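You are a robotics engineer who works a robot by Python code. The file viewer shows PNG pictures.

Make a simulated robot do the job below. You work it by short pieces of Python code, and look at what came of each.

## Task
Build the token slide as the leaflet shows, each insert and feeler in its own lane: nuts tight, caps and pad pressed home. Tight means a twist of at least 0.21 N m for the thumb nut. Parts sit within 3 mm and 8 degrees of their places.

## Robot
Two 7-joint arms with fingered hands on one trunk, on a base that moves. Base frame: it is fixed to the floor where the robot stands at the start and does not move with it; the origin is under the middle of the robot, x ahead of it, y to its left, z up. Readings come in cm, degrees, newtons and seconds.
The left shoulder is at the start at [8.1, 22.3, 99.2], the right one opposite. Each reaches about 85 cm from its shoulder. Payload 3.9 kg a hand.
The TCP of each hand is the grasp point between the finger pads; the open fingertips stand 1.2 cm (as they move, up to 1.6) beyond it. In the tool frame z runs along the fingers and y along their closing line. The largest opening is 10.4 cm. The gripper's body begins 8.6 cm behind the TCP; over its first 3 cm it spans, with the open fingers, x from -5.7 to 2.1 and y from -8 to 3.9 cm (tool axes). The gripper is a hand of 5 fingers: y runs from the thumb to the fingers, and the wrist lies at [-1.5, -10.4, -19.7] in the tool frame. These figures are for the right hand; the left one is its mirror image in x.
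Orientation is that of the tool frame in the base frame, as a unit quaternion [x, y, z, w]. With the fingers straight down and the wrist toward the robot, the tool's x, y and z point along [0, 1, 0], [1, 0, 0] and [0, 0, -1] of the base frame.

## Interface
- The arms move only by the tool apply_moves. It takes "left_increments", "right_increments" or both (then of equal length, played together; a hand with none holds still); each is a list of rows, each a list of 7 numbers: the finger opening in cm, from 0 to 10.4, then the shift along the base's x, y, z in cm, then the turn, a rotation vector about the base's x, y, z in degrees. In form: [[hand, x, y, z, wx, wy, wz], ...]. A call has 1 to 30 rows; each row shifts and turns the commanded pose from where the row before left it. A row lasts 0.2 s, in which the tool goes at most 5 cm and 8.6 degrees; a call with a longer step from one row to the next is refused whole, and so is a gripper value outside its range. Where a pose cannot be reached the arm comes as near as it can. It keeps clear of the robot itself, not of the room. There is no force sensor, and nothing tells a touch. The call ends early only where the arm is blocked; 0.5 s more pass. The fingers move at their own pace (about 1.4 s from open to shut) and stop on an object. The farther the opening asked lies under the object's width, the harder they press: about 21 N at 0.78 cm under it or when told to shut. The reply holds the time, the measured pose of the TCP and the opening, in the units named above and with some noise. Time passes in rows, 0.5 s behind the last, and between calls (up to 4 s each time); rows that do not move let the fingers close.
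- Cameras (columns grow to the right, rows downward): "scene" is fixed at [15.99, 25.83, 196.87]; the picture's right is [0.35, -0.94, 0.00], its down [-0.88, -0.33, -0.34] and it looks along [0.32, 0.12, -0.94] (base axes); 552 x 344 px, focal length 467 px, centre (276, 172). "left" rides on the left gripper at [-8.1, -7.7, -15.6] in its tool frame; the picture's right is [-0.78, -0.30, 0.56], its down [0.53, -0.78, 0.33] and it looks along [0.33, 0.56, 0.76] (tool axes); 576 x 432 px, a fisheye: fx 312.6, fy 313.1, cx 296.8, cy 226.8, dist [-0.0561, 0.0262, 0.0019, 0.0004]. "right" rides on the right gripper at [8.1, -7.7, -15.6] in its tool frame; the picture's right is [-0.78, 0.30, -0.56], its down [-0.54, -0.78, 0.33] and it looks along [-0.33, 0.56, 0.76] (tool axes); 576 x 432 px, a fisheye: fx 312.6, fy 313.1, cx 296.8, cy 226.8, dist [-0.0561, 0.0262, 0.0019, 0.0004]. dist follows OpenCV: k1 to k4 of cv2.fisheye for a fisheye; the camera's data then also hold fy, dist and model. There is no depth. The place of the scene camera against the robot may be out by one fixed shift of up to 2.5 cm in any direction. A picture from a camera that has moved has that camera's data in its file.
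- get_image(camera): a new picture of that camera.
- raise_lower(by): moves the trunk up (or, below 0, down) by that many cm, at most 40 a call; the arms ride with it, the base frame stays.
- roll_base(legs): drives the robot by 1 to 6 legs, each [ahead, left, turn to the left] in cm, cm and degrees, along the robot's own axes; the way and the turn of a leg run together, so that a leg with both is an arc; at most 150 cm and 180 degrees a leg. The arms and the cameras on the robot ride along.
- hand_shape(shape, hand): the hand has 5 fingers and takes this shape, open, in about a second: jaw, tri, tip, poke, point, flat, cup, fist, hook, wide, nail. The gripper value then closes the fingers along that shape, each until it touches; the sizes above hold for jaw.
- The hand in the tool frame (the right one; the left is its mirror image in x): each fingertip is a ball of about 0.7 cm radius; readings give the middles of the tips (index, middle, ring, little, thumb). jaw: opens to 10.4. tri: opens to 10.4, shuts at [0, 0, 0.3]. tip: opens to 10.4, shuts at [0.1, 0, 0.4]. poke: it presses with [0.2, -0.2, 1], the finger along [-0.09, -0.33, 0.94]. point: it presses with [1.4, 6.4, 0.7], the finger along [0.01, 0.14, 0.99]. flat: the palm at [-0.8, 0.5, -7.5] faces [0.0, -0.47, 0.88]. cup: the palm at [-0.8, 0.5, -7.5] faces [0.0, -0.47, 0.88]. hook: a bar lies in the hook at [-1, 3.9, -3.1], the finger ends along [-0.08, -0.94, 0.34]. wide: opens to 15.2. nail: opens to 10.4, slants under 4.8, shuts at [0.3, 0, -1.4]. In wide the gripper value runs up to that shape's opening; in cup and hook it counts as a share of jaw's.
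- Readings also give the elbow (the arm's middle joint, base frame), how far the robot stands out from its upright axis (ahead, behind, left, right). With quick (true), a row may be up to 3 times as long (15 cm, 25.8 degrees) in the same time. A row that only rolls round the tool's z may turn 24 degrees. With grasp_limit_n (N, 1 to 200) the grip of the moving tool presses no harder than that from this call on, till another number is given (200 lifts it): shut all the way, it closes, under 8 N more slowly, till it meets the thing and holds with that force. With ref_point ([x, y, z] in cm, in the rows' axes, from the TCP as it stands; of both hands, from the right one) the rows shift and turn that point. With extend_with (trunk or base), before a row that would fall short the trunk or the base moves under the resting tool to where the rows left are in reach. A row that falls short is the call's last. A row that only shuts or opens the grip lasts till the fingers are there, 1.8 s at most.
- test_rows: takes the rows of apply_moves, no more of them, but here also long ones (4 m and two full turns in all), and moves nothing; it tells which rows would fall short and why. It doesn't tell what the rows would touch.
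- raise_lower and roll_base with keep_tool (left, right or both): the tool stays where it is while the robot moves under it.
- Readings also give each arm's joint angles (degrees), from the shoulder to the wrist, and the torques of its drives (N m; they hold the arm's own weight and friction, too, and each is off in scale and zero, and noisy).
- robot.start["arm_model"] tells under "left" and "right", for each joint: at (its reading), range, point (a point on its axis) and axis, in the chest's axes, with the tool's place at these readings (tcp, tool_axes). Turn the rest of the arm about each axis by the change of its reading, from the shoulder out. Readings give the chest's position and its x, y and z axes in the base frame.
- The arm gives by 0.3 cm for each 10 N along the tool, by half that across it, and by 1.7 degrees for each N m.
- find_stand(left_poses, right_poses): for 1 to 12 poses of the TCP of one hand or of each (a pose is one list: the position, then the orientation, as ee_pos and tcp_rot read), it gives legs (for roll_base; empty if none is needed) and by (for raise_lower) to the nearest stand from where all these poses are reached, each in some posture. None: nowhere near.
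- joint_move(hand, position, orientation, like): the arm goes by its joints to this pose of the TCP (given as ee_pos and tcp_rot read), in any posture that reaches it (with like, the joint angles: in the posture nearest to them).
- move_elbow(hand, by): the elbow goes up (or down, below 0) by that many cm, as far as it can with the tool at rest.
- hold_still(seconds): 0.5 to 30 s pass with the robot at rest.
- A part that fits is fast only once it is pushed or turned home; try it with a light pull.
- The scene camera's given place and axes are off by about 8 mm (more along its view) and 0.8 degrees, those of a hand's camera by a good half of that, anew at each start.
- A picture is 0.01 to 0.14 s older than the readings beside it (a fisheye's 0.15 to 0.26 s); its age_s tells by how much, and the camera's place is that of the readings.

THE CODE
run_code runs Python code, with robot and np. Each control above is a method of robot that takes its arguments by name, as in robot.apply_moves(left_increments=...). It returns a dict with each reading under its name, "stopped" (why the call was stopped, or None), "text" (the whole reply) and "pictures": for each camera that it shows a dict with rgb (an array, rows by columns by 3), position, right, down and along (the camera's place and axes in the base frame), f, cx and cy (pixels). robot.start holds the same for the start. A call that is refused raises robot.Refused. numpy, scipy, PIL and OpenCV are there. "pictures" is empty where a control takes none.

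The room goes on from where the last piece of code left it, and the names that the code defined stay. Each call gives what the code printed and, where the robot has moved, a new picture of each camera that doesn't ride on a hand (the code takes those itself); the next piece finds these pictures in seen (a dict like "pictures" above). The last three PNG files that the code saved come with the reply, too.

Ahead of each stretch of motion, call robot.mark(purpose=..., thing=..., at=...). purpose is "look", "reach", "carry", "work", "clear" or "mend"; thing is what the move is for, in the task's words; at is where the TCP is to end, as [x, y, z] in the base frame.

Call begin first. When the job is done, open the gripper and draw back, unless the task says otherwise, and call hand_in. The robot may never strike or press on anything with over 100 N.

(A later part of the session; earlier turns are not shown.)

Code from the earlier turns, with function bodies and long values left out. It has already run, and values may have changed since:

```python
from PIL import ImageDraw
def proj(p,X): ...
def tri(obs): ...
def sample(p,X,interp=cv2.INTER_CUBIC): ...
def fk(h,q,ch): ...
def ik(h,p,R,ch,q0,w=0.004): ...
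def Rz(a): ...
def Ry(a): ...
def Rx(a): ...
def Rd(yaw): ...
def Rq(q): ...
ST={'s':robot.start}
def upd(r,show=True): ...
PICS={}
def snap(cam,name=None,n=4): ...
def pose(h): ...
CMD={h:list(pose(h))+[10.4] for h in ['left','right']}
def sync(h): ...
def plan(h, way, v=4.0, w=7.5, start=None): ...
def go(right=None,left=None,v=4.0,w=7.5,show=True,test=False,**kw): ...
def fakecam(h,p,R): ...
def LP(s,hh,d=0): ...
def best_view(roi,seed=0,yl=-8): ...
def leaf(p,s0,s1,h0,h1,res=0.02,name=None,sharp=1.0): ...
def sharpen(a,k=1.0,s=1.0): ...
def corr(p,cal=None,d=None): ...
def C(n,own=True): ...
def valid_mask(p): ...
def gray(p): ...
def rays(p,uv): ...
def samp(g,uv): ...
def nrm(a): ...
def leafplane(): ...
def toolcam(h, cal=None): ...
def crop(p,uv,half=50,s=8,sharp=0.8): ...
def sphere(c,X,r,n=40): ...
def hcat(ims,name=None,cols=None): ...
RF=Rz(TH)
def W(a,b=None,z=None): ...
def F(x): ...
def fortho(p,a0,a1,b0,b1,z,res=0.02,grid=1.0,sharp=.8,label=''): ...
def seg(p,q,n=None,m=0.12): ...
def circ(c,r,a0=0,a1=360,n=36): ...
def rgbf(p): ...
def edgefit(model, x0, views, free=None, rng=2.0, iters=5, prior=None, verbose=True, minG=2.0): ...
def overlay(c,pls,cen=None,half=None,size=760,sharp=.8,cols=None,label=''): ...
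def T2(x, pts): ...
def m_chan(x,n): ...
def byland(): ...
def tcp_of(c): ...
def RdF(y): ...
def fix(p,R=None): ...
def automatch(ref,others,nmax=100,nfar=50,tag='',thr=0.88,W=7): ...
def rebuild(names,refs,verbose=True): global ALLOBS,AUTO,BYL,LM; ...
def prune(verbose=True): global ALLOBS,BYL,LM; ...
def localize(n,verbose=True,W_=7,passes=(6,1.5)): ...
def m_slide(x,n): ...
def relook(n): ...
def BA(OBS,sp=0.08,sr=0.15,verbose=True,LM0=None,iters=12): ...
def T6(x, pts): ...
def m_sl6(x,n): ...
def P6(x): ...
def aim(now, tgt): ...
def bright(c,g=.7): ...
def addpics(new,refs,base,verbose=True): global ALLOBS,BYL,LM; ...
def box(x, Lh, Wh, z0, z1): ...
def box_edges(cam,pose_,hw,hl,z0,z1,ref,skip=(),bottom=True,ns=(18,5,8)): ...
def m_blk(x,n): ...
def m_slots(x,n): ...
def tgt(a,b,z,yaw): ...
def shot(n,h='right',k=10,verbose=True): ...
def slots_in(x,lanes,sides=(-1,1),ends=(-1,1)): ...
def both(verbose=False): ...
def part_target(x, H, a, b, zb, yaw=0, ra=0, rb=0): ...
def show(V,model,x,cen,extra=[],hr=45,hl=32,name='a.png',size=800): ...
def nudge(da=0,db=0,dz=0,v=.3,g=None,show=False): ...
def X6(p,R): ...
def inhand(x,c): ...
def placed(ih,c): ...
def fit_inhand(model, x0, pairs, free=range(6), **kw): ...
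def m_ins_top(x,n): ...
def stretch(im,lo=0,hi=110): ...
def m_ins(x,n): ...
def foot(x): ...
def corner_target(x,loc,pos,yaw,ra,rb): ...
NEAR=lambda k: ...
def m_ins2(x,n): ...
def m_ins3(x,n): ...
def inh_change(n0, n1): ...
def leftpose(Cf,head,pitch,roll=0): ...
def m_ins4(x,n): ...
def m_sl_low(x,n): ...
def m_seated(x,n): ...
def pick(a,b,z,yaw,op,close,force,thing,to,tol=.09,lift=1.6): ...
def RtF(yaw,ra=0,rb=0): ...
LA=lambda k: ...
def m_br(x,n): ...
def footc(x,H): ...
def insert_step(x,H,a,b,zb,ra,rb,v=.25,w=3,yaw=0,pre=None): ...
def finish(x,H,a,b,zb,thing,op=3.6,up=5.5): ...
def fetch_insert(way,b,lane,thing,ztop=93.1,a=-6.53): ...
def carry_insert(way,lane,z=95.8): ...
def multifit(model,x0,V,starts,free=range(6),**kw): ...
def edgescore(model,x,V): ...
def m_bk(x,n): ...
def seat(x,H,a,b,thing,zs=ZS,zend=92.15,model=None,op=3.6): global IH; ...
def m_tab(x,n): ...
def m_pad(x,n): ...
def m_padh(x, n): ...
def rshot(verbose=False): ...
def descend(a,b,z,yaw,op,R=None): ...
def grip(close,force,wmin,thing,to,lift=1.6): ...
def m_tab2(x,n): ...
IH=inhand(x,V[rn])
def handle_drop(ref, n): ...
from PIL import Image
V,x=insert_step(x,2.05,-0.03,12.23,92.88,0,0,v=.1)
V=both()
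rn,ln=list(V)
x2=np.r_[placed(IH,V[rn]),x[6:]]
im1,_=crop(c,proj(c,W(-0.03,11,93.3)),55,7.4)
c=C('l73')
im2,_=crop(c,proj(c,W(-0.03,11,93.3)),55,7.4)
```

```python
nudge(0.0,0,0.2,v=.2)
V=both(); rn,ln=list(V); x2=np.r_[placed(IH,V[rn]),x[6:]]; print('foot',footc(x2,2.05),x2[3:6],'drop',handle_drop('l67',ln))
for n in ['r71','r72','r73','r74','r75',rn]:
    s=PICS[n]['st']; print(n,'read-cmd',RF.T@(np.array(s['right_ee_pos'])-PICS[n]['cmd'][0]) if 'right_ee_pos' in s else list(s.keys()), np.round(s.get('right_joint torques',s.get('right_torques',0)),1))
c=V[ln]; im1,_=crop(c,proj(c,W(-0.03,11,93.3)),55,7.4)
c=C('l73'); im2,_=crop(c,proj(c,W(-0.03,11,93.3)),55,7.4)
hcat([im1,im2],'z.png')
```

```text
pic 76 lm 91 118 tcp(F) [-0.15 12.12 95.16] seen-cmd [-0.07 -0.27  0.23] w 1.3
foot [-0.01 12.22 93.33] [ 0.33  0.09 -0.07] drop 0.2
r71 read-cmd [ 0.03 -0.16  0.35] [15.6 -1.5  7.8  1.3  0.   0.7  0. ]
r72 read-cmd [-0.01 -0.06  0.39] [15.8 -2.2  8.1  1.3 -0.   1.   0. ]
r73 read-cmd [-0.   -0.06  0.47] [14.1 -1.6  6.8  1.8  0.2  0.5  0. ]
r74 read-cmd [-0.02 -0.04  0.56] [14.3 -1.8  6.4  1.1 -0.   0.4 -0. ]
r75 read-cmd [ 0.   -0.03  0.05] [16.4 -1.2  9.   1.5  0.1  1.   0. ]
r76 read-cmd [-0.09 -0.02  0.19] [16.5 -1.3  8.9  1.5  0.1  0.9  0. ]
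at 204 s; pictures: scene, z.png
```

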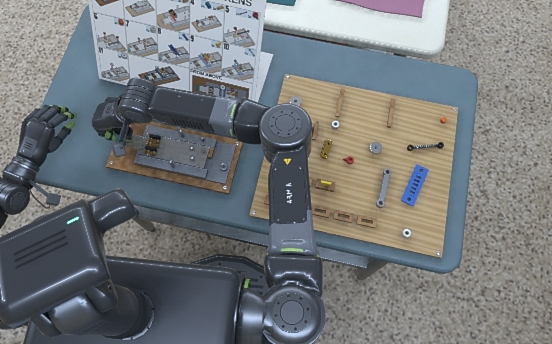

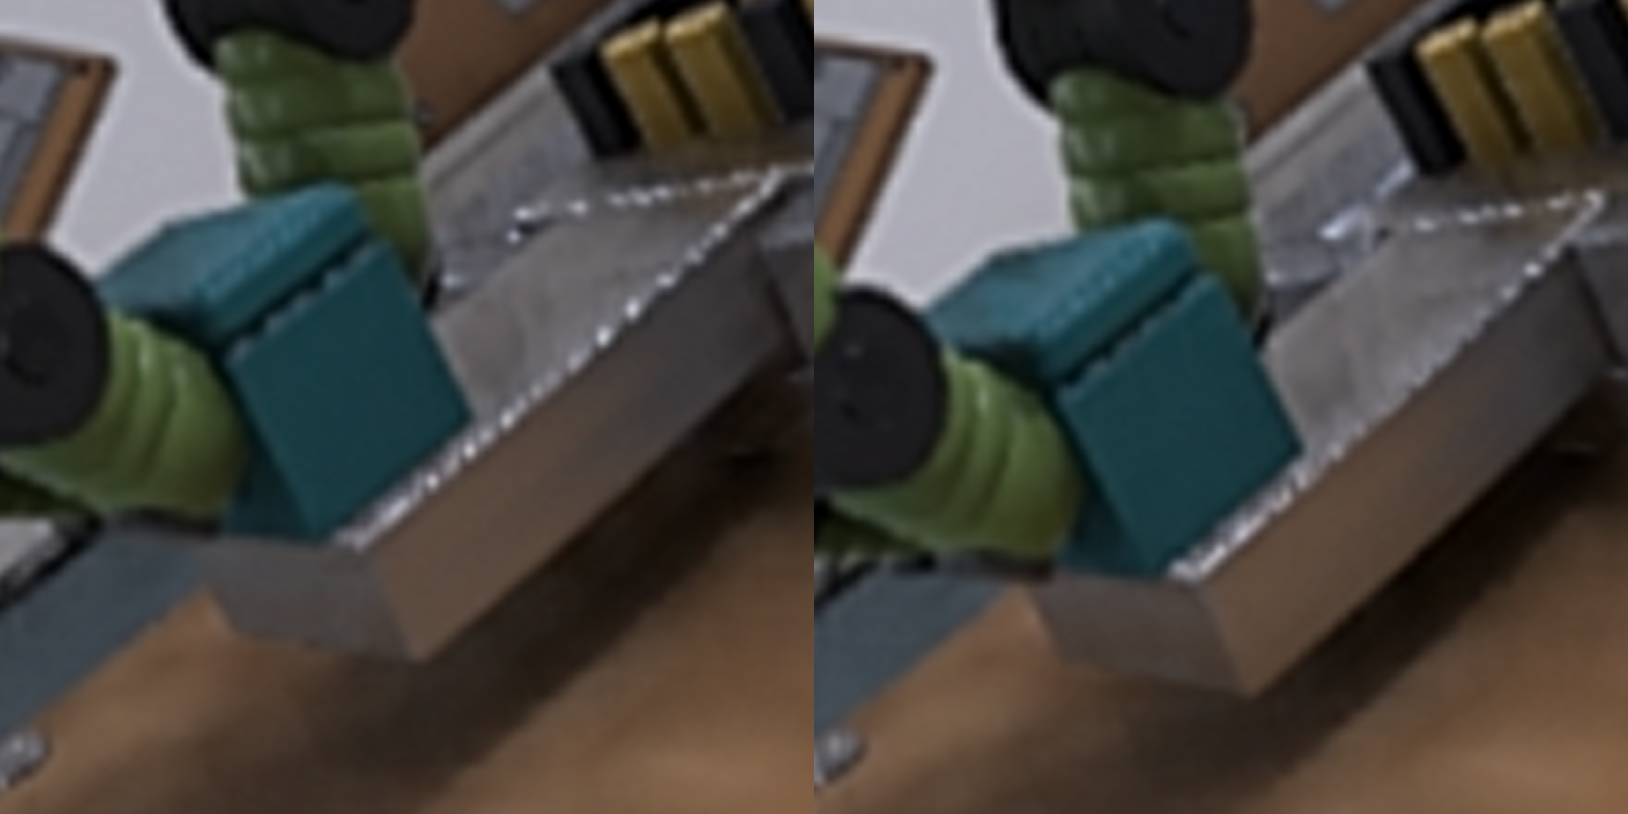

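```python
robot.mark(purpose='clear',thing='pad',at=list(map(float,W(-0.2,12.15,94.85))))
p0=CMD['right'][0]+[0,0,-0.47]
go(right=[(p0,None,None,.16),(None,None,2.4),(None,None,2.9),(None,None,3.4)],show=False)
V=both(); rn,ln=list(V); print('drop',handle_drop('l67',ln))
c=V[ln]; im1,_=crop(c,proj(c,W(-0.03,10,93.3)),65,6.2)
c=C('l67'); im2,_=crop(c,proj(c,W(-0.03,10,93.3)),65,6.2)
hcat([im1,im2],'z.png')
ims=[fortho(C(n),-6,7,-16,2,93.5,res=.022,label=n) for n in ['r3','r14']]
hcat(ims,'a.png')
```

```text
pic 77 lm 84 124 tcp(F) [-0.19 12.12 94.72] seen-cmd [-0.11 -0.27  0.26] w 3.42
drop 0.02
at 207 s; pictures: scene, z.png, a.png
```

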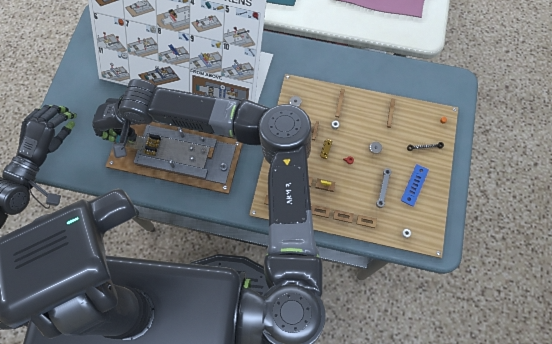

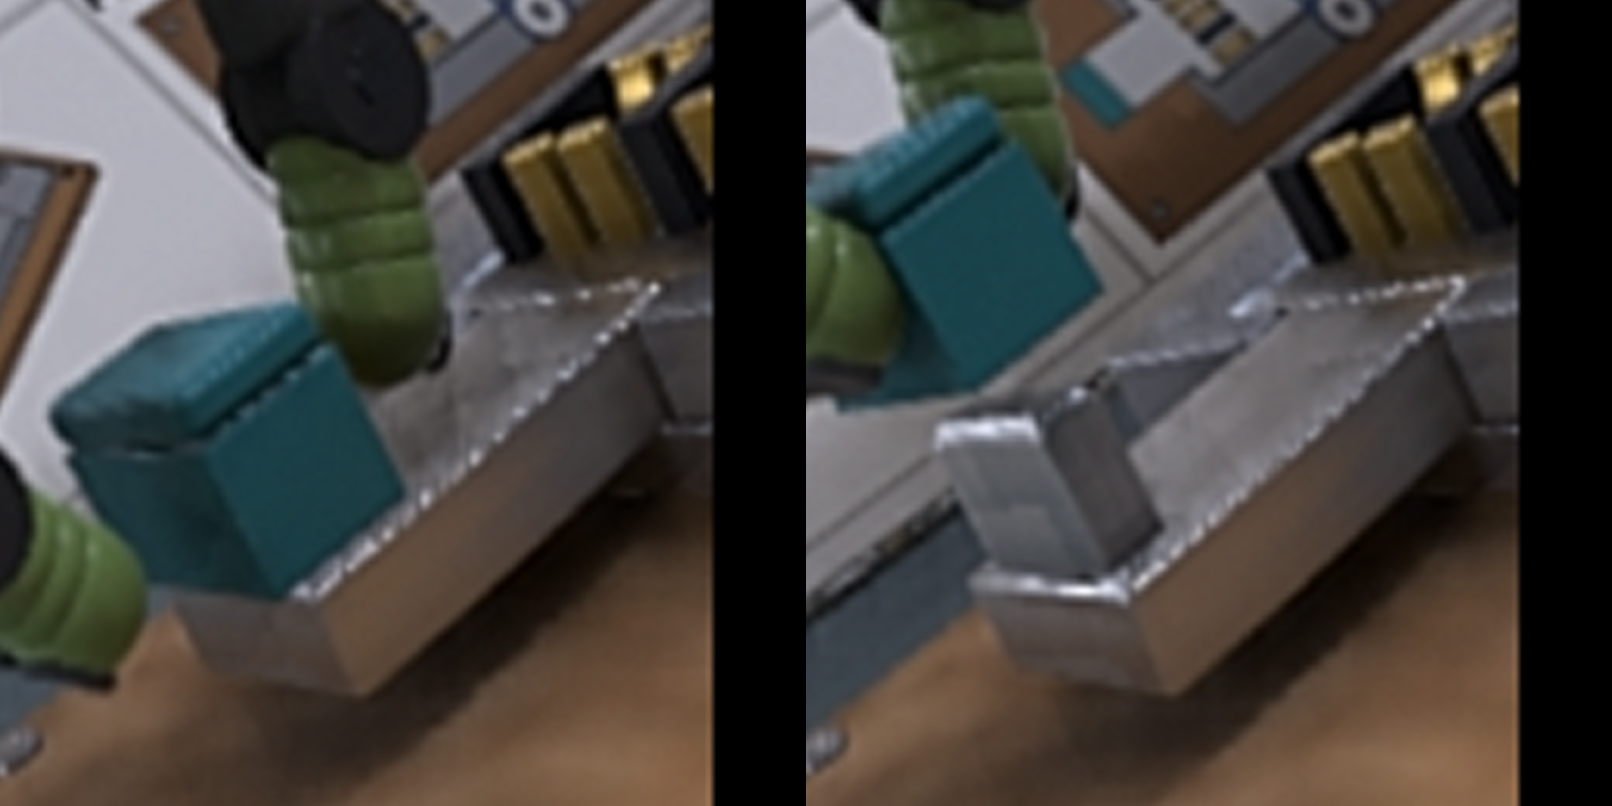

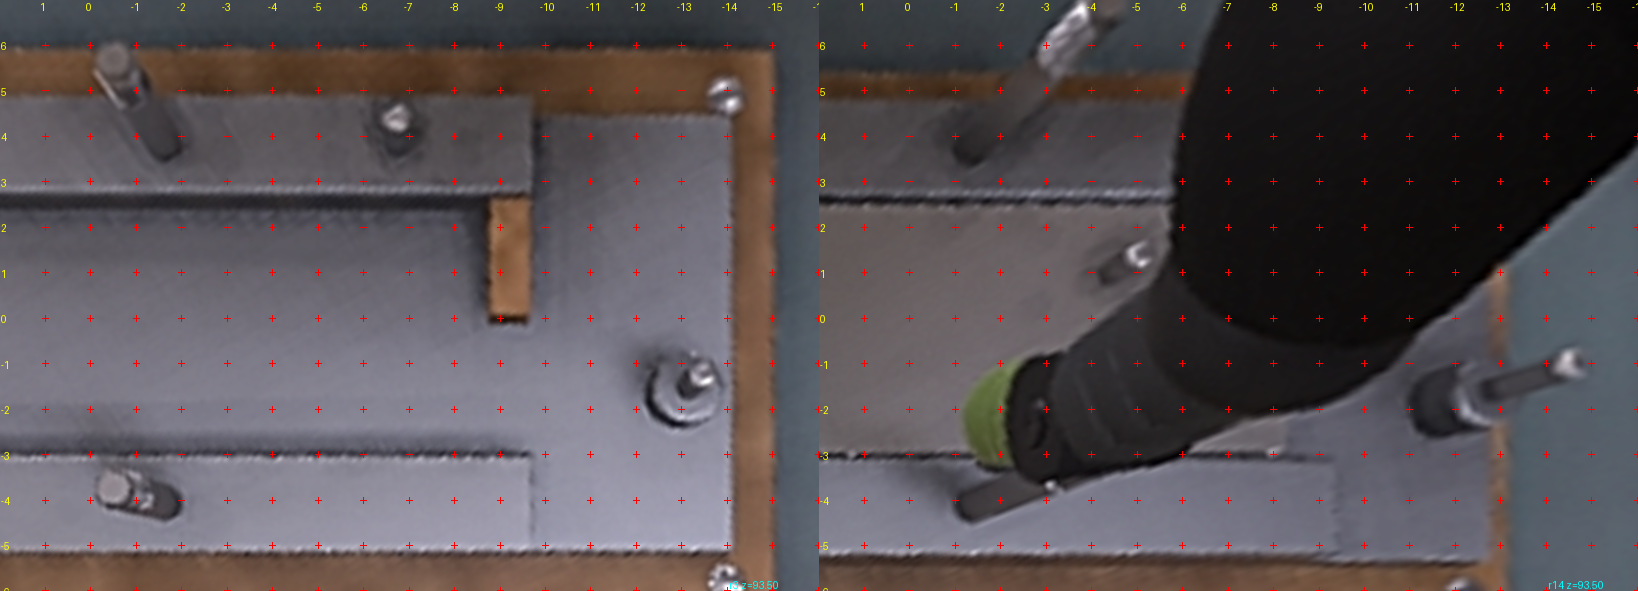

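```python
for n in ['r4','r5','r6','r15','r17','r35','r40','r47','r54','r62','r63','r64','r65','r66','r67','r77']:
    c=C(n); print(n,'cam',F(c['position']),'rack uv',np.round(proj(c,W(9.1,-36.3,91.5))),'d',round(np.linalg.norm(c['position']-W(9.1,-36.3,91.5))))
ims=[fortho(C(n),4.5,13.5,-45,-33,91.5,res=.021,label=n) for n in ['r4','r5','r6','r15','r62','r65']]
hcat(ims,'a.png',3)
```

```text
r4 cam [ -6.57 -35.01 121.97] rack uv [190. 216.] d 34
r5 cam [  8.13 -44.72 121.99] rack uv [ 44. 280.] d 32
r6 cam [ 13.87 -35.71 113.36] rack uv [ 90. 402.] d 22
r15 cam [-14.39 -51.31 113.5 ] rack uv [389. 302.] d 36
r17 cam [-14.43 -51.13 109.08] rack uv [422. 294.] d 33
r35 cam [-14.39 -34.67 109.03] rack uv [390. 455.] d 29
r40 cam [-14.36 -40.28 112.54] rack uv [376. 397.] d 32
r47 cam [-14.3  -56.75 112.63] rack uv [401. 259.] d 38
r54 cam [-14.28 -45.68 112.53] rack uv [387. 348.] d 33
r62 cam [ 14.95 -51.44 113.02] rack uv [-86. 264.] d 27
r63 cam [ 15.33 -51.54 108.53] rack uv [-128.  246.] d 24
r64 cam [ -7.98   4.04 113.08] rack uv [185. 744.] d 49
r65 cam [ 11.05 -47.35 111.96] rack uv [-23. 247.] d 23
r66 cam [ 10.88 -47.37 108.37] rack uv [-40. 222.] d 20
r67 cam [ -7.96   4.02 112.81] rack uv [184. 749.] d 49
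r77 cam [ -8.35   4.32 110.55] rack uv [192. 760.] d 48
at 207 s; pictures: a.png
```

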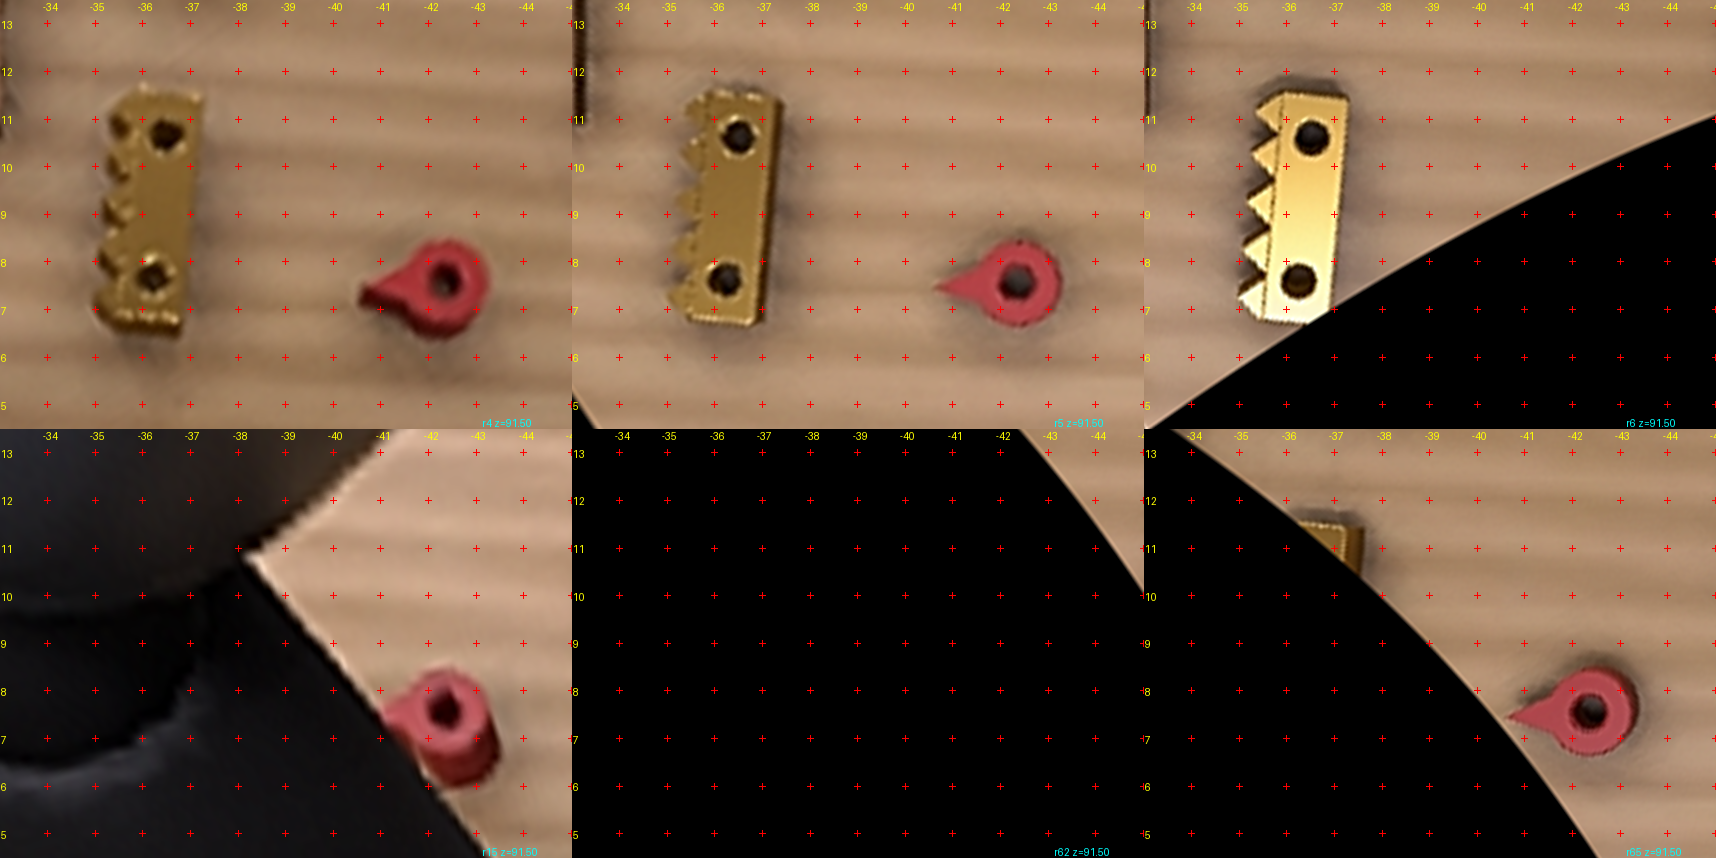

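```python
def toolview(ln,rn,xp,y0=-5,y1=6,z0=-6,z1=2,res=.0135,g=.6):
    t,R=tcp_of(C(rn)); c=C(ln)
    y=np.arange(y1,y0,-res); z=np.arange(z0,z1,res); Z,Y=np.meshgrid(z,y,indexing='ij')
    X=t+np.stack([np.full_like(Y,xp),Y,Z],-1)@R.T
    im=sample(c,X); im=(255*(im/255.)**g).astype(np.uint8); im=Image.fromarray(im); d=ImageDraw.Draw(im)
    for zz in np.arange(np.ceil(z0),z1):
        d.text((1,(zz-z0)/res-5),'%g'%zz,fill=(255,255,0))
        for yy in np.arange(np.ceil(y0),y1):
            r,cc=(zz-z0)/res,(y1-yy)/res; d.line([(cc-3,r),(cc+3,r)],fill=(255,0,0)); d.line([(cc,r-3),(cc,r+3)],fill=(255,0,0))
    for yy in np.arange(np.ceil(y0),y1): d.text(((y1-yy)/res-5,1),'%g'%yy,fill=(255,255,0))
    d.text((im.width-120,im.height-12),ln+' x=%.1f w=%.1f'%(xp,PICS[rn]['st']['right_grip_width']),fill=(0,255,255))
    return im
for n in ['r67','r77','r60']:
    s=PICS[n]['st']; print(n,s['right_grip_width'],s['right_fingertips'])
hcat([toolview('l67','r67',.6),toolview('l77','r77',.6),toolview('l56','r56',.1),toolview('l61','r61',.1)],'a.png',2)
```

```text
r67 1.14 [[0.86, 1.26, 0.4], [-0.93, 1.32, 0.35], [-2.47, -0.45, -6.61], [-3.64, -0.65, -7.11], [-0.01, -1.4, 0.26]]
r77 3.42 [[0.85, 2.42, 0.46], [-0.87, 2.41, 0.24], [-2.41, -0.68, -5.48], [-3.54, -0.78, -6.22], [-0.04, -2.52, 0.35]]
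r60 2.24 [[0.01, 1.74, 0.47], [-0.77, -0.22, -5.91], [-2.48, -0.58, -6.59], [-3.65, -0.58, -7.07], [0.04, -1.79, 0.22]]
at 207 s; pictures: a.png
```

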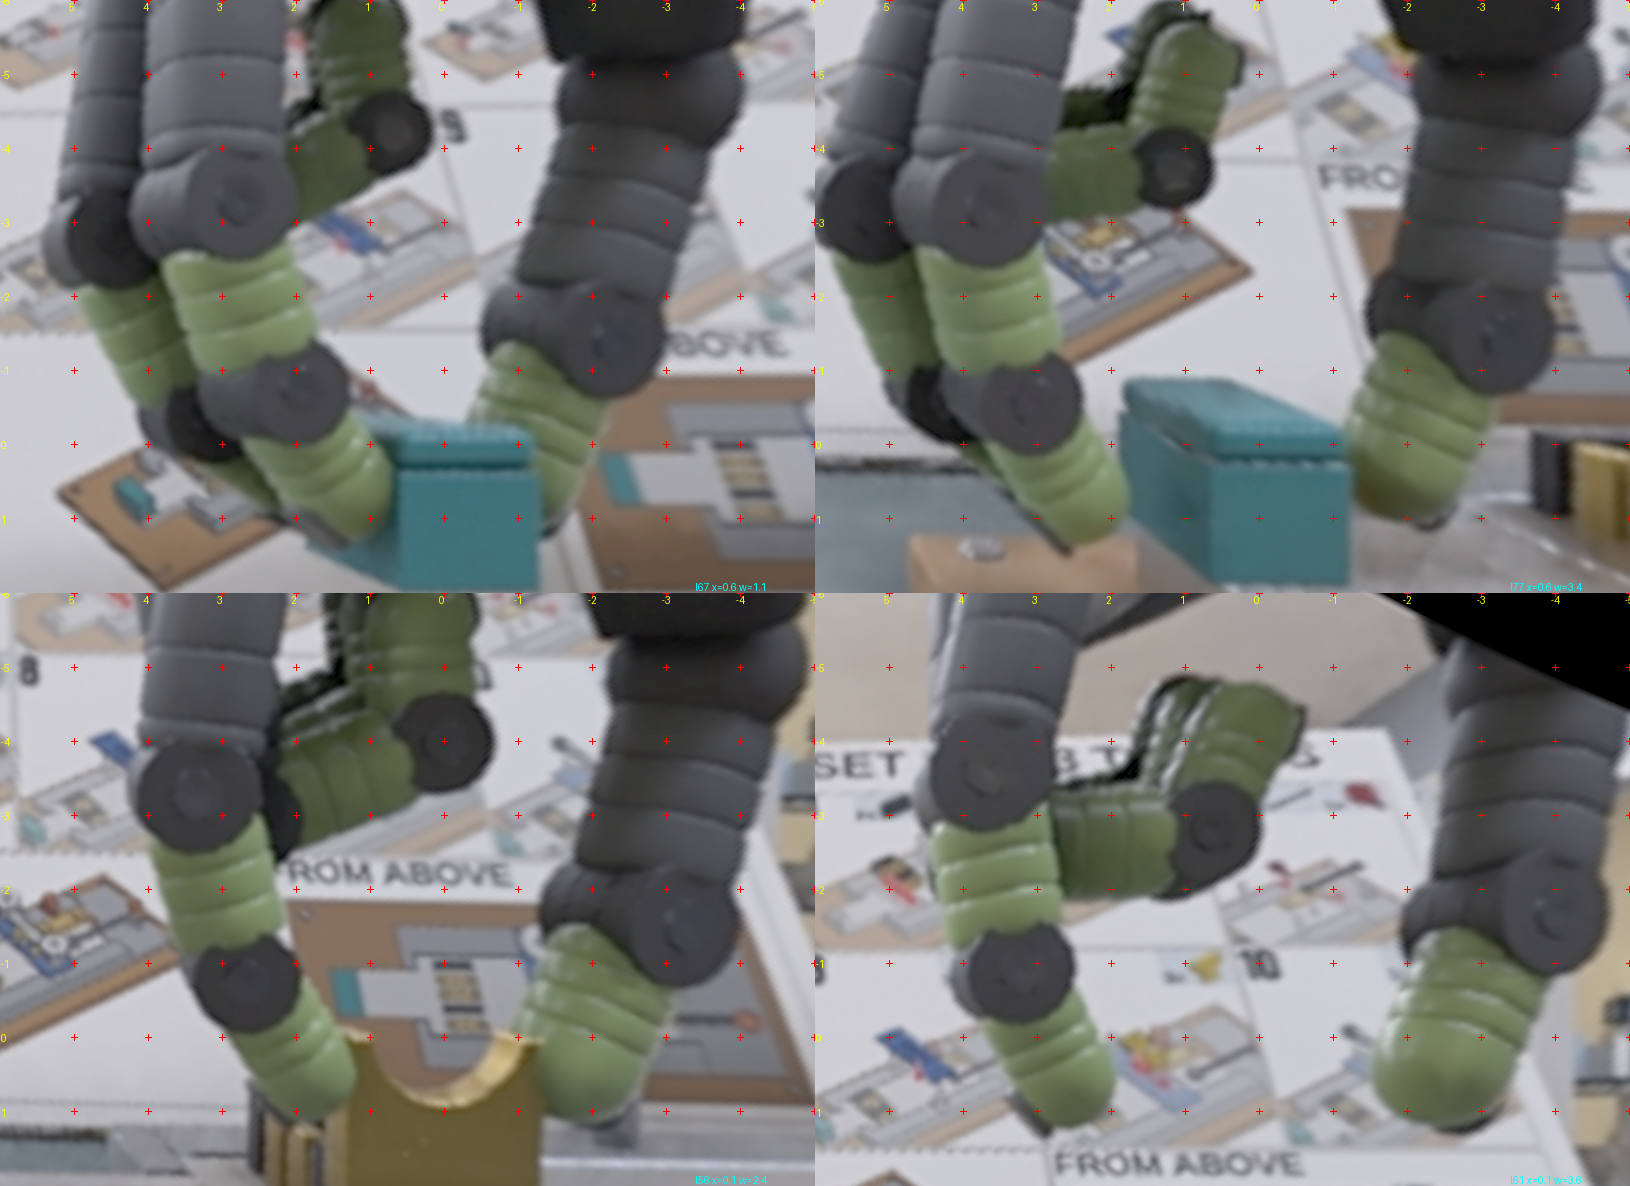

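```python
def fakecam(p,R,h='left'):
    c=dict(C('l77' if h=='left' else 'r77')); t0,R0_=tcp_of(c)
    D=R@R0_.T; c['position']=p+D@(c['position']-t0)
    for k in ('right','down','along'): c[k]=D@c[k]
    return c
K=np.array([(-1.4,-13.2,94.6),(-1.4,-13.2,92.5),(4,-6.7,94),(1.1,-4.7,93.5),(-4,-1.5,98),(4,-1.5,98),(-4,-1.5,93),(-1.4,-13.2,98)])
for Cf,hd,pt,rl in [((-17.5,8,101.5),-28,55,0),((-17.5,9,101),-22,55,0),((-18.5,8,100.5),-18,58,0),((-18,6,100.5),-15,58,0),((-18,6,100.5),-15,58,15),((-18,6,100.5),-15,58,-15),((-19,4,99.5),-8,60,0),((-19,4,99.5),-8,60,-15)]:
    p,R=leftpose(Cf,hd,pt,rl); c=fakecam(p,R); uv=proj(c,W(K))
    print(Cf,hd,pt,rl,'tcp',F(p),'wrist',F(p+R@[1.5,-10.4,-19.7]),np.round(uv).astype(int).tolist(),'r',np.round(np.linalg.norm(uv-[297,227],axis=1).max()))
print(F(np.array(ST['s']['chest_position'] if 'chest_position' in ST['s'] else [0,0,0])), [k for k in ST['s'].keys()])
```

```text
(-17.5, 8, 101.5) -28 55 0 tcp [ 1.49  7.08 98.86] wrist [-17.33  18.78 101.64] [[541, 170], [552, 192], [464, 228], [474, 245], [457, 205], [395, 222], [497, 282], [521, 132]] r 257.0
(-17.5, 9, 101) -22 55 0 tcp [ 1.48 10.07 98.36] wrist [-18.45  19.74 101.14] [[570, 143], [581, 166], [495, 199], [505, 215], [490, 170], [428, 191], [529, 249], [549, 105]] r 290.0
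(-18.5, 8, 100.5) -18 58 0 tcp [ 0.47 10.35 98.76] wrist [-20.2   18.65 100.38] [[581, 148], [592, 171], [505, 205], [512, 222], [491, 177], [437, 197], [531, 256], [560, 110]] r 300.0
(-18, 6, 100.5) -15 58 0 tcp [ 0.82  9.34 98.76] wrist [-20.26  16.54 100.38] [[588, 150], [600, 175], [506, 209], [512, 229], [485, 187], [433, 201], [527, 272], [566, 108]] r 307.0
(-18, 6, 100.5) -15 58 15 tcp [  1.17   6.9  100.32] wrist [-18.84  16.55 102.57] [[541, 131], [558, 152], [476, 210], [486, 227], [450, 194], [403, 221], [510, 264], [511, 98]] r 272.0
(-18, 6, 100.5) -15 58 -15 tcp [ 0.05 11.33 96.76] wrist [-21.75  15.88  98.35] [[631, 182], [636, 211], [536, 217], [537, 238], [520, 188], [467, 189], [541, 284], [618, 134]] r 340.0
(-19, 4, 99.5) -8 60 0 tcp [-0.68  9.61 98.37] wrist [-22.52  14.19  99.21] [[599, 142], [612, 169], [515, 202], [517, 223], [475, 181], [439, 194], [520, 267], [574, 99]] r 320.0
(-19, 4, 99.5) -8 60 -15 tcp [-1.61 11.47 96.33] wrist [-23.84  13.34  97.14] [[644, 178], [650, 208], [546, 213], [543, 233], [512, 181], [474, 184], [536, 278], [630, 127]] r 354.0
[-55.04 -57.89   0.  ] ['stopped', 'text', 'clock', 'left_ee_pos', 'left_tcp_rot', 'left_grip_width', 'left_shape', 'left_fingertips', 'left_joint angles', 'left_joint torques', 'left_elbow', 'right_ee_pos', 'right_tcp_rot', 'right_grip_width', 'right_shape', 'right_fingertips', 'right_joint angles', 'right_joint torques', 'right_elbow', 'trunk travel left (down, up)', 'robot x, y, heading', 'stands out', 'chest position', 'chest axes', 'pictures']
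at 207 s; pictures: none, as the robot has not moved
```

```python
pL,RL=leftpose((-18,8,100.5),-20,56,8); c=fakecam(pL,RL); print(F(pL),np.round(proj(c,W(K))).astype(int).tolist())
p0=CMD['right'][0]
wayR=[(p0+[0,0,2.2],None,3.4,1.2),(W(-0.2,10.5,101.5),None,3.4,3.5),(W(1,-5,102.5),RdF(86),3.4,4)]
pl0=CMD['left'][0]
wayL=[(pl0+[0,0,2.5],None,None,.65),(pL,RL,None,3.0)]
go(right=wayR,left=wayL,test=True)
robot.mark(purpose='reach',thing='rack (left hand: side view of the pins)',at=list(map(float,W(9.1,-36.2,92.1))))
go(right=wayR,left=wayL)
V=both(); rn,ln=list(V)
Image.fromarray(np.hstack([PICS[rn]['rgb'],PICS[ln]['rgb']])).resize((1728,648),Image.LANCZOS).save('now.png')
```

```text
[ 1.13  8.43 99.03] [[545, 134], [559, 156], [476, 202], [487, 217], [461, 175], [407, 203], [511, 248], [520, 100]]
10 rows: every row is in reach
left fingertips at the last pose, as now bent (base frame): [[47.4, 72.5, 99.8], [47.9, 74.1, 100.0], [48.1, 75.7, 100.5], [47.7, 77.3, 101.5], [46.2, 73.7, 97.8]]
right fingertips at the last pose, as now bent (base frame): [[47.2, 62.3, 102.3], [49.0, 62.4, 102.4], [50.8, 59.4, 108.2], [51.9, 59.4, 108.9], [48.4, 57.5, 102.4]]
right t 210.0 pos [ 48.21  60.07 102.74] err [-0.09  0.03  0.24] roterr [ 0.23  0.12 -0.17] w 3.42 q [ 90.  28. -88. 108.  88. -54.   2.] elb [ 51.  19. 121.]
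left t 210.0 pos [46.71 73.36 99.23] err [ 0.11 -0.    0.2 ] roterr [-0.19 -0.21 -0.05] w 0.89 q [-17.  42.  -6. 130.  54.  -7. -23.] elb [-4. 87. 98.]
pic 78 lm 163 153 tcp(F) [  0.88  -5.13 102.72] seen-cmd [-0.12 -0.13  0.22] w 3.42
at 210 s; pictures: scene, now.png
```

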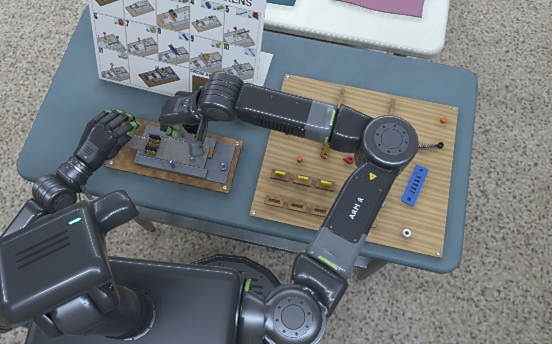

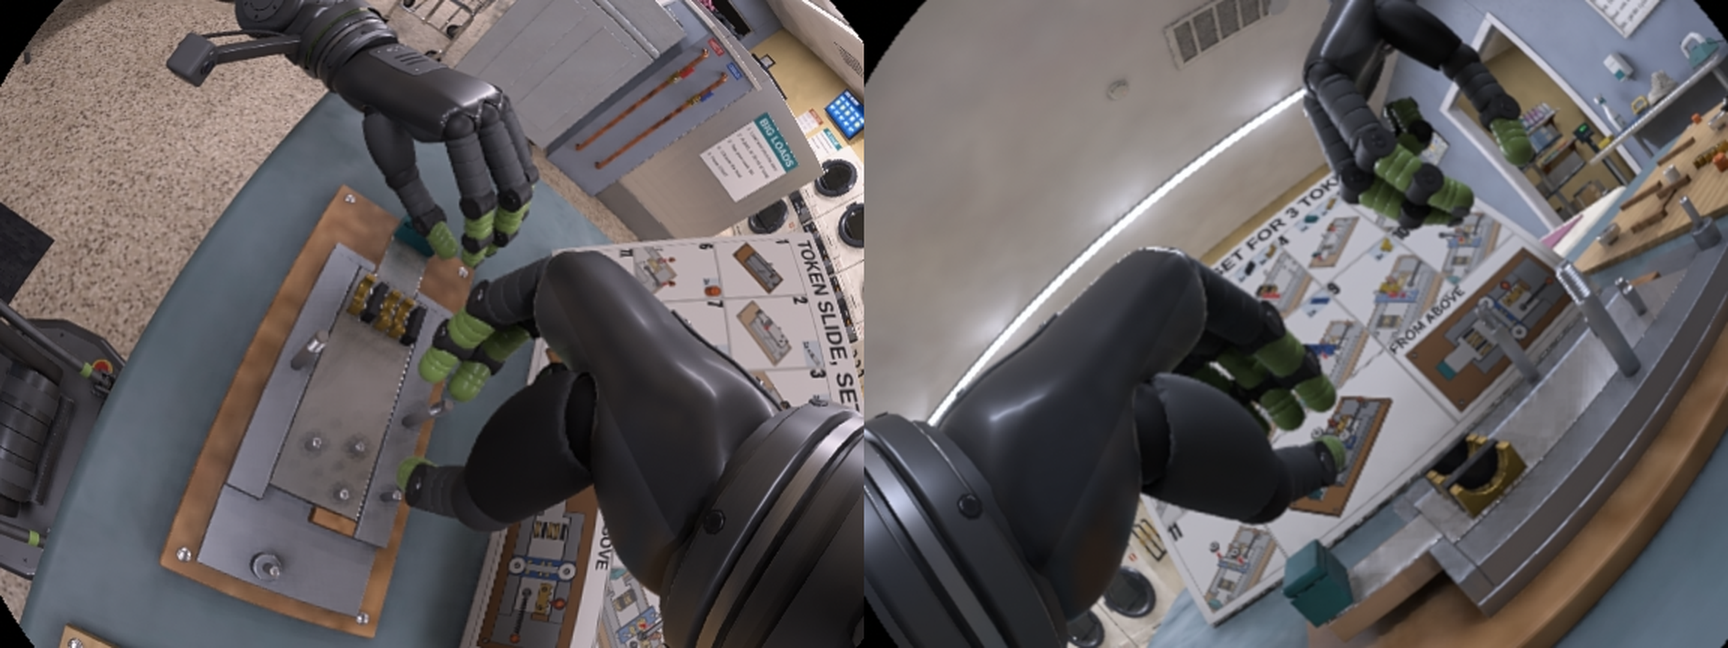

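```python
c=C('r78'); l=C('l78')
def upview(c,b0,b1,z0,z1,a=0,res=.014,g=.75,label='',grid=True):
    b=np.arange(b1,b0,-res); z=np.arange(z1,z0,-res); Z,B=np.meshgrid(z,b,indexing='ij')
    q=dict(c); q['rgb']=sharpen(c['rgb'],.8)
    im=sample(q,W(np.stack([np.full_like(B,a),B,Z],-1))); im=Image.fromarray((255*(im/255.)**g).astype(np.uint8)); d=ImageDraw.Draw(im)
    for zz in np.arange(np.ceil(z0),z1):
        d.text((1,(z1-zz)/res-5),'%g'%zz,fill=(255,255,0))
        if grid:
          for bb in np.arange(np.ceil(b0),b1):
            r,cc=(z1-zz)/res,(b1-bb)/res; d.line([(cc-3,r),(cc+3,r)],fill=(255,0,0)); d.line([(cc,r-3),(cc,r+3)],fill=(255,0,0))
    for bb in np.arange(np.ceil(b0),b1): d.text(((b1-bb)/res-5,1),'%g'%bb,fill=(255,255,0))
    d.text((im.width-120,im.height-12),label+' a=%.1f'%a,fill=(0,255,255))
    return im
upview(l,-17,4,91,99,0,.0125,label='l78').save('a.png')
fortho(c,-6,6,-15.5,1,94.1,res=.012,label='r78').save('b.png')
```

```text
at 210 s; pictures: a.png, b.png
```

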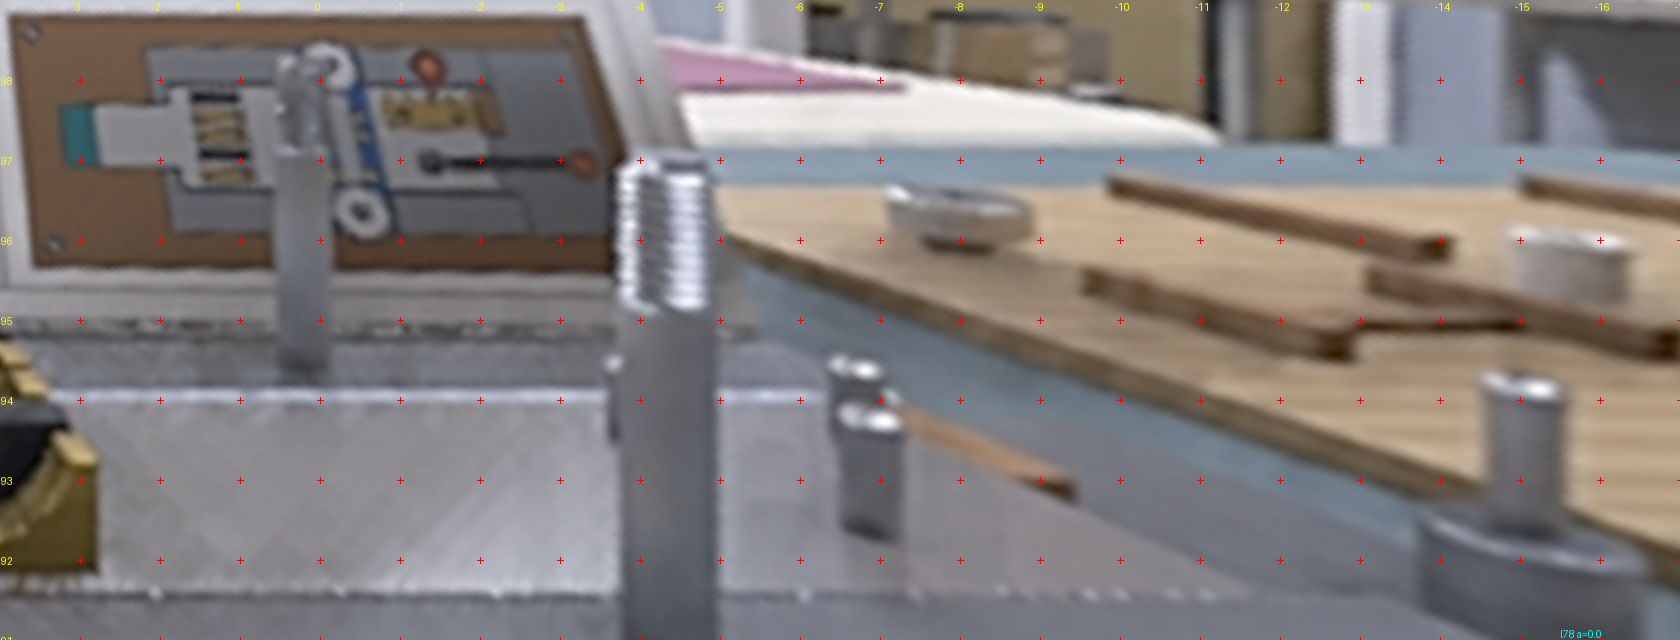

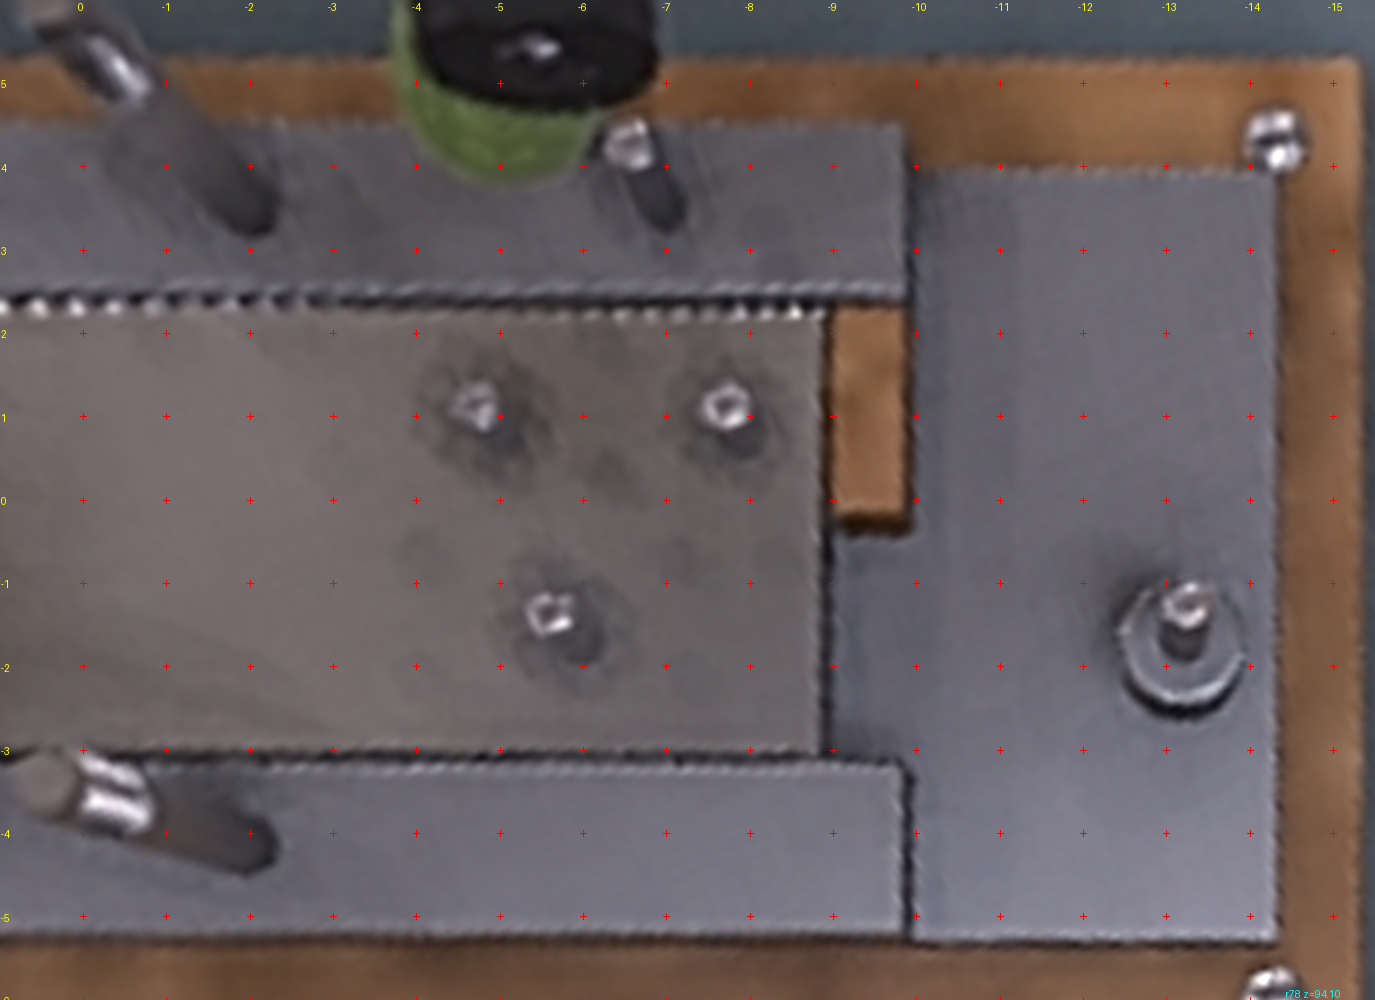

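```python
def cyl_edges(cam,a,b,z0,z1,r,top='far',bottom=False,sides=(-1,1),n=10):
    cp=F(cam['position']); d=np.array([a-cp[0],b-cp[1]]); ang=np.degrees(np.arctan2(d[1],d[0])); d/=np.linalg.norm(d); nn=np.array([-d[1],d[0]])
    E=[]
    for s in sides:
        q=np.array([a,b])+s*r*nn; E.append(W(seg((q[0],q[1],z0),(q[0],q[1],z1),n,.12)))
    if top=='far': E.append(W(circ((a,b,z1),r*.95,ang-70,ang+70,9)))
    if top=='all': E.append(W(circ((a,b,z1),r,ang-180,ang+160,18)))
    if bottom: E.append(W(circ((a,b,z0),r,ang+110,ang+250,9)))
    return E
def pix(c,a,b,z): return proj(c,W(a,b,z))
# tops picked from the two resampled pictures
r78,l78=C('r78'),C('l78')
P={}
for name,(ar,br),(bl,zl) in [('rack1',(1.12,-4.72),(-3.95,94.5)),('rack2',(1.12,-7.71),(-6.72,94.43)),('spin',(-1.36,-5.6),(-6.88,93.8)),('post',(-1.25,-13.24),(-15.05,94.22))]:
    X,res=tri([(r78,*pix(r78,ar,br,94.1)),(l78,*pix(l78,0,bl,zl))]); P[name]=F(X); print(name,F(X),res)
for name,a,b,z1,r,views in [('studN',-4,-1.5,97.6,.4,['r78','l78','r3','r14']),('studF',4,-1.5,97.6,.4,['r78','l78','r3','r14']),('post',-1.4,-13.2,94.6,.3,['r78','l78','r3','r14']),('pawl',3.97,-6.7,94.7,.28,['r78','r3','l77'][:2])]:
    Vv={n:C(n) for n in views}
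    m=lambda x,n: cyl_edges(Vv[n],x[0],x[1],93.0 if name!='post' else 93.2,x[2],x[3],bottom=(name!='post' and n[0]=='r'))
    xx=edgefit(m,[a,b,z1,r],Vv,rng=1.8); P[name]=xx
    if name=='studN': ims=[]
    ims+=[overlay(Vv[n],m(xx,n),size=290,label=name+' '+n) for n in views]
hcat(ims,'a.png',6)
```

```text
rack1 [ 1.12 -4.72 94.12] [array([ 0.1, -0. ]), array([ 0.1, -0. ])]
rack2 [ 1.15 -7.69 94.03] [array([ 0.1, -0. ]), array([ 0.1, -0. ])]
spin [-1.42 -5.67 94.34] [array([-0.,  0.]), array([-0.,  0.])]
post [ -1.4  -13.22  94.71] [array([ 0.1, -0. ]), array([ 0.1, -0. ])]
fit [-4.02 -1.54 97.61  0.39] sd [0.01 0.01 0.01 0.01] rms 0.33
fit [ 4.01 -1.53 97.58  0.4 ] sd [0.01 0.01 0.02 0.01] rms 0.27
fit [ -1.43 -13.19  94.55   0.28] sd [0.01 0.01 0.02 0.01] rms 0.42
fit [ 3.94 -6.73 94.84  0.25] sd [0.02 0.01 0.09 0.01] rms 0.36
at 210 s; pictures: a.png
```

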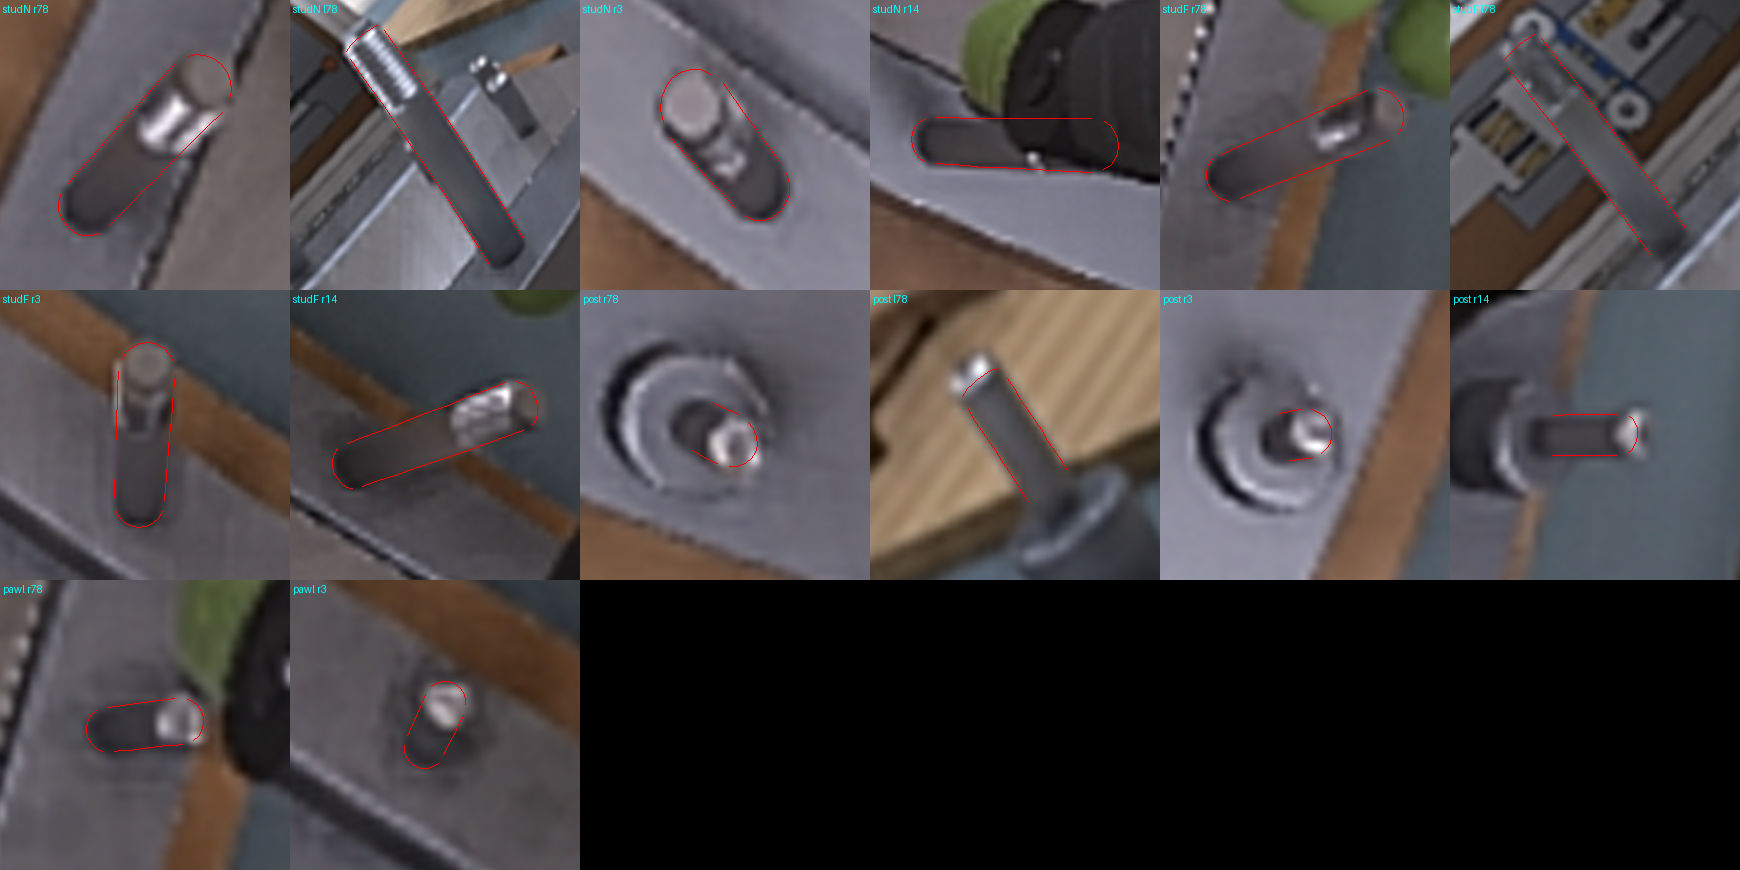

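```python
PIN={'rack1':(1.13,-4.71,94.15),'rack2':(1.14,-7.70,94.12),'spin':(-1.42,-5.68,94.4),'post':(-1.42,-13.2,94.8),'pawl':(3.95,-6.72,94.8),'studN':(-4.02,-1.54,97.6),'studF':(4.01,-1.53,97.6)}
robot.mark(purpose='reach',thing='rack',at=list(map(float,W(9.08,-36.26,92.05))))
upd(robot.hand_shape(shape='tip',hand='right'),False); CMD['right'][2]=10.4
p_,R_=tgt(9.08,-36.26,95.6,100.2)
go(right=[(W(5,-22,102),RdF(94),3.4,4.5),(p_+[0,1.5,2.5],R_,3.4,4.5),(p_,R_,3.4,2)])
c=rshot(); n=list(PICS)[-1]
hcat([fortho(c,5,13,-41,-32,91.55,res=.012,label=n),Image.fromarray(c['rgb']).resize((864,648))],'a.png')
```

```text
right t 214.7 pos [60.6  30.21 95.63] err [-0.07 -0.1   0.25] roterr [0.05 0.27 0.  ] w 3.42 q [ 75.  62. -80.  91. 118. -72. -72.] elb [ 42.   2. 118.]
Traceback (most recent call last):
  File "code51", line 6, in shot
    return _shot(n,h,k,verbose)
  File "code30", line 51, in shot
    c=localize(n,verbose); t,R=tcp_of(c)
                               ~~~~~~^^^
  File "code30", line 48, in tcp_of
    t=toolcam(c['cam']); R=camR(c)@camR(t).T; return c['position']-R@t['position'],R
  File "code26", line 4, in toolcam
    c=dict(P[h]); c['cam']=h; c['position']=CAMT0[h]; c['right'],c['down'],c['along']=CAMR0[h].T; return corr(c,cal)
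           ~^^^
KeyError: 'right'
at 215 s; pictures: scene
```

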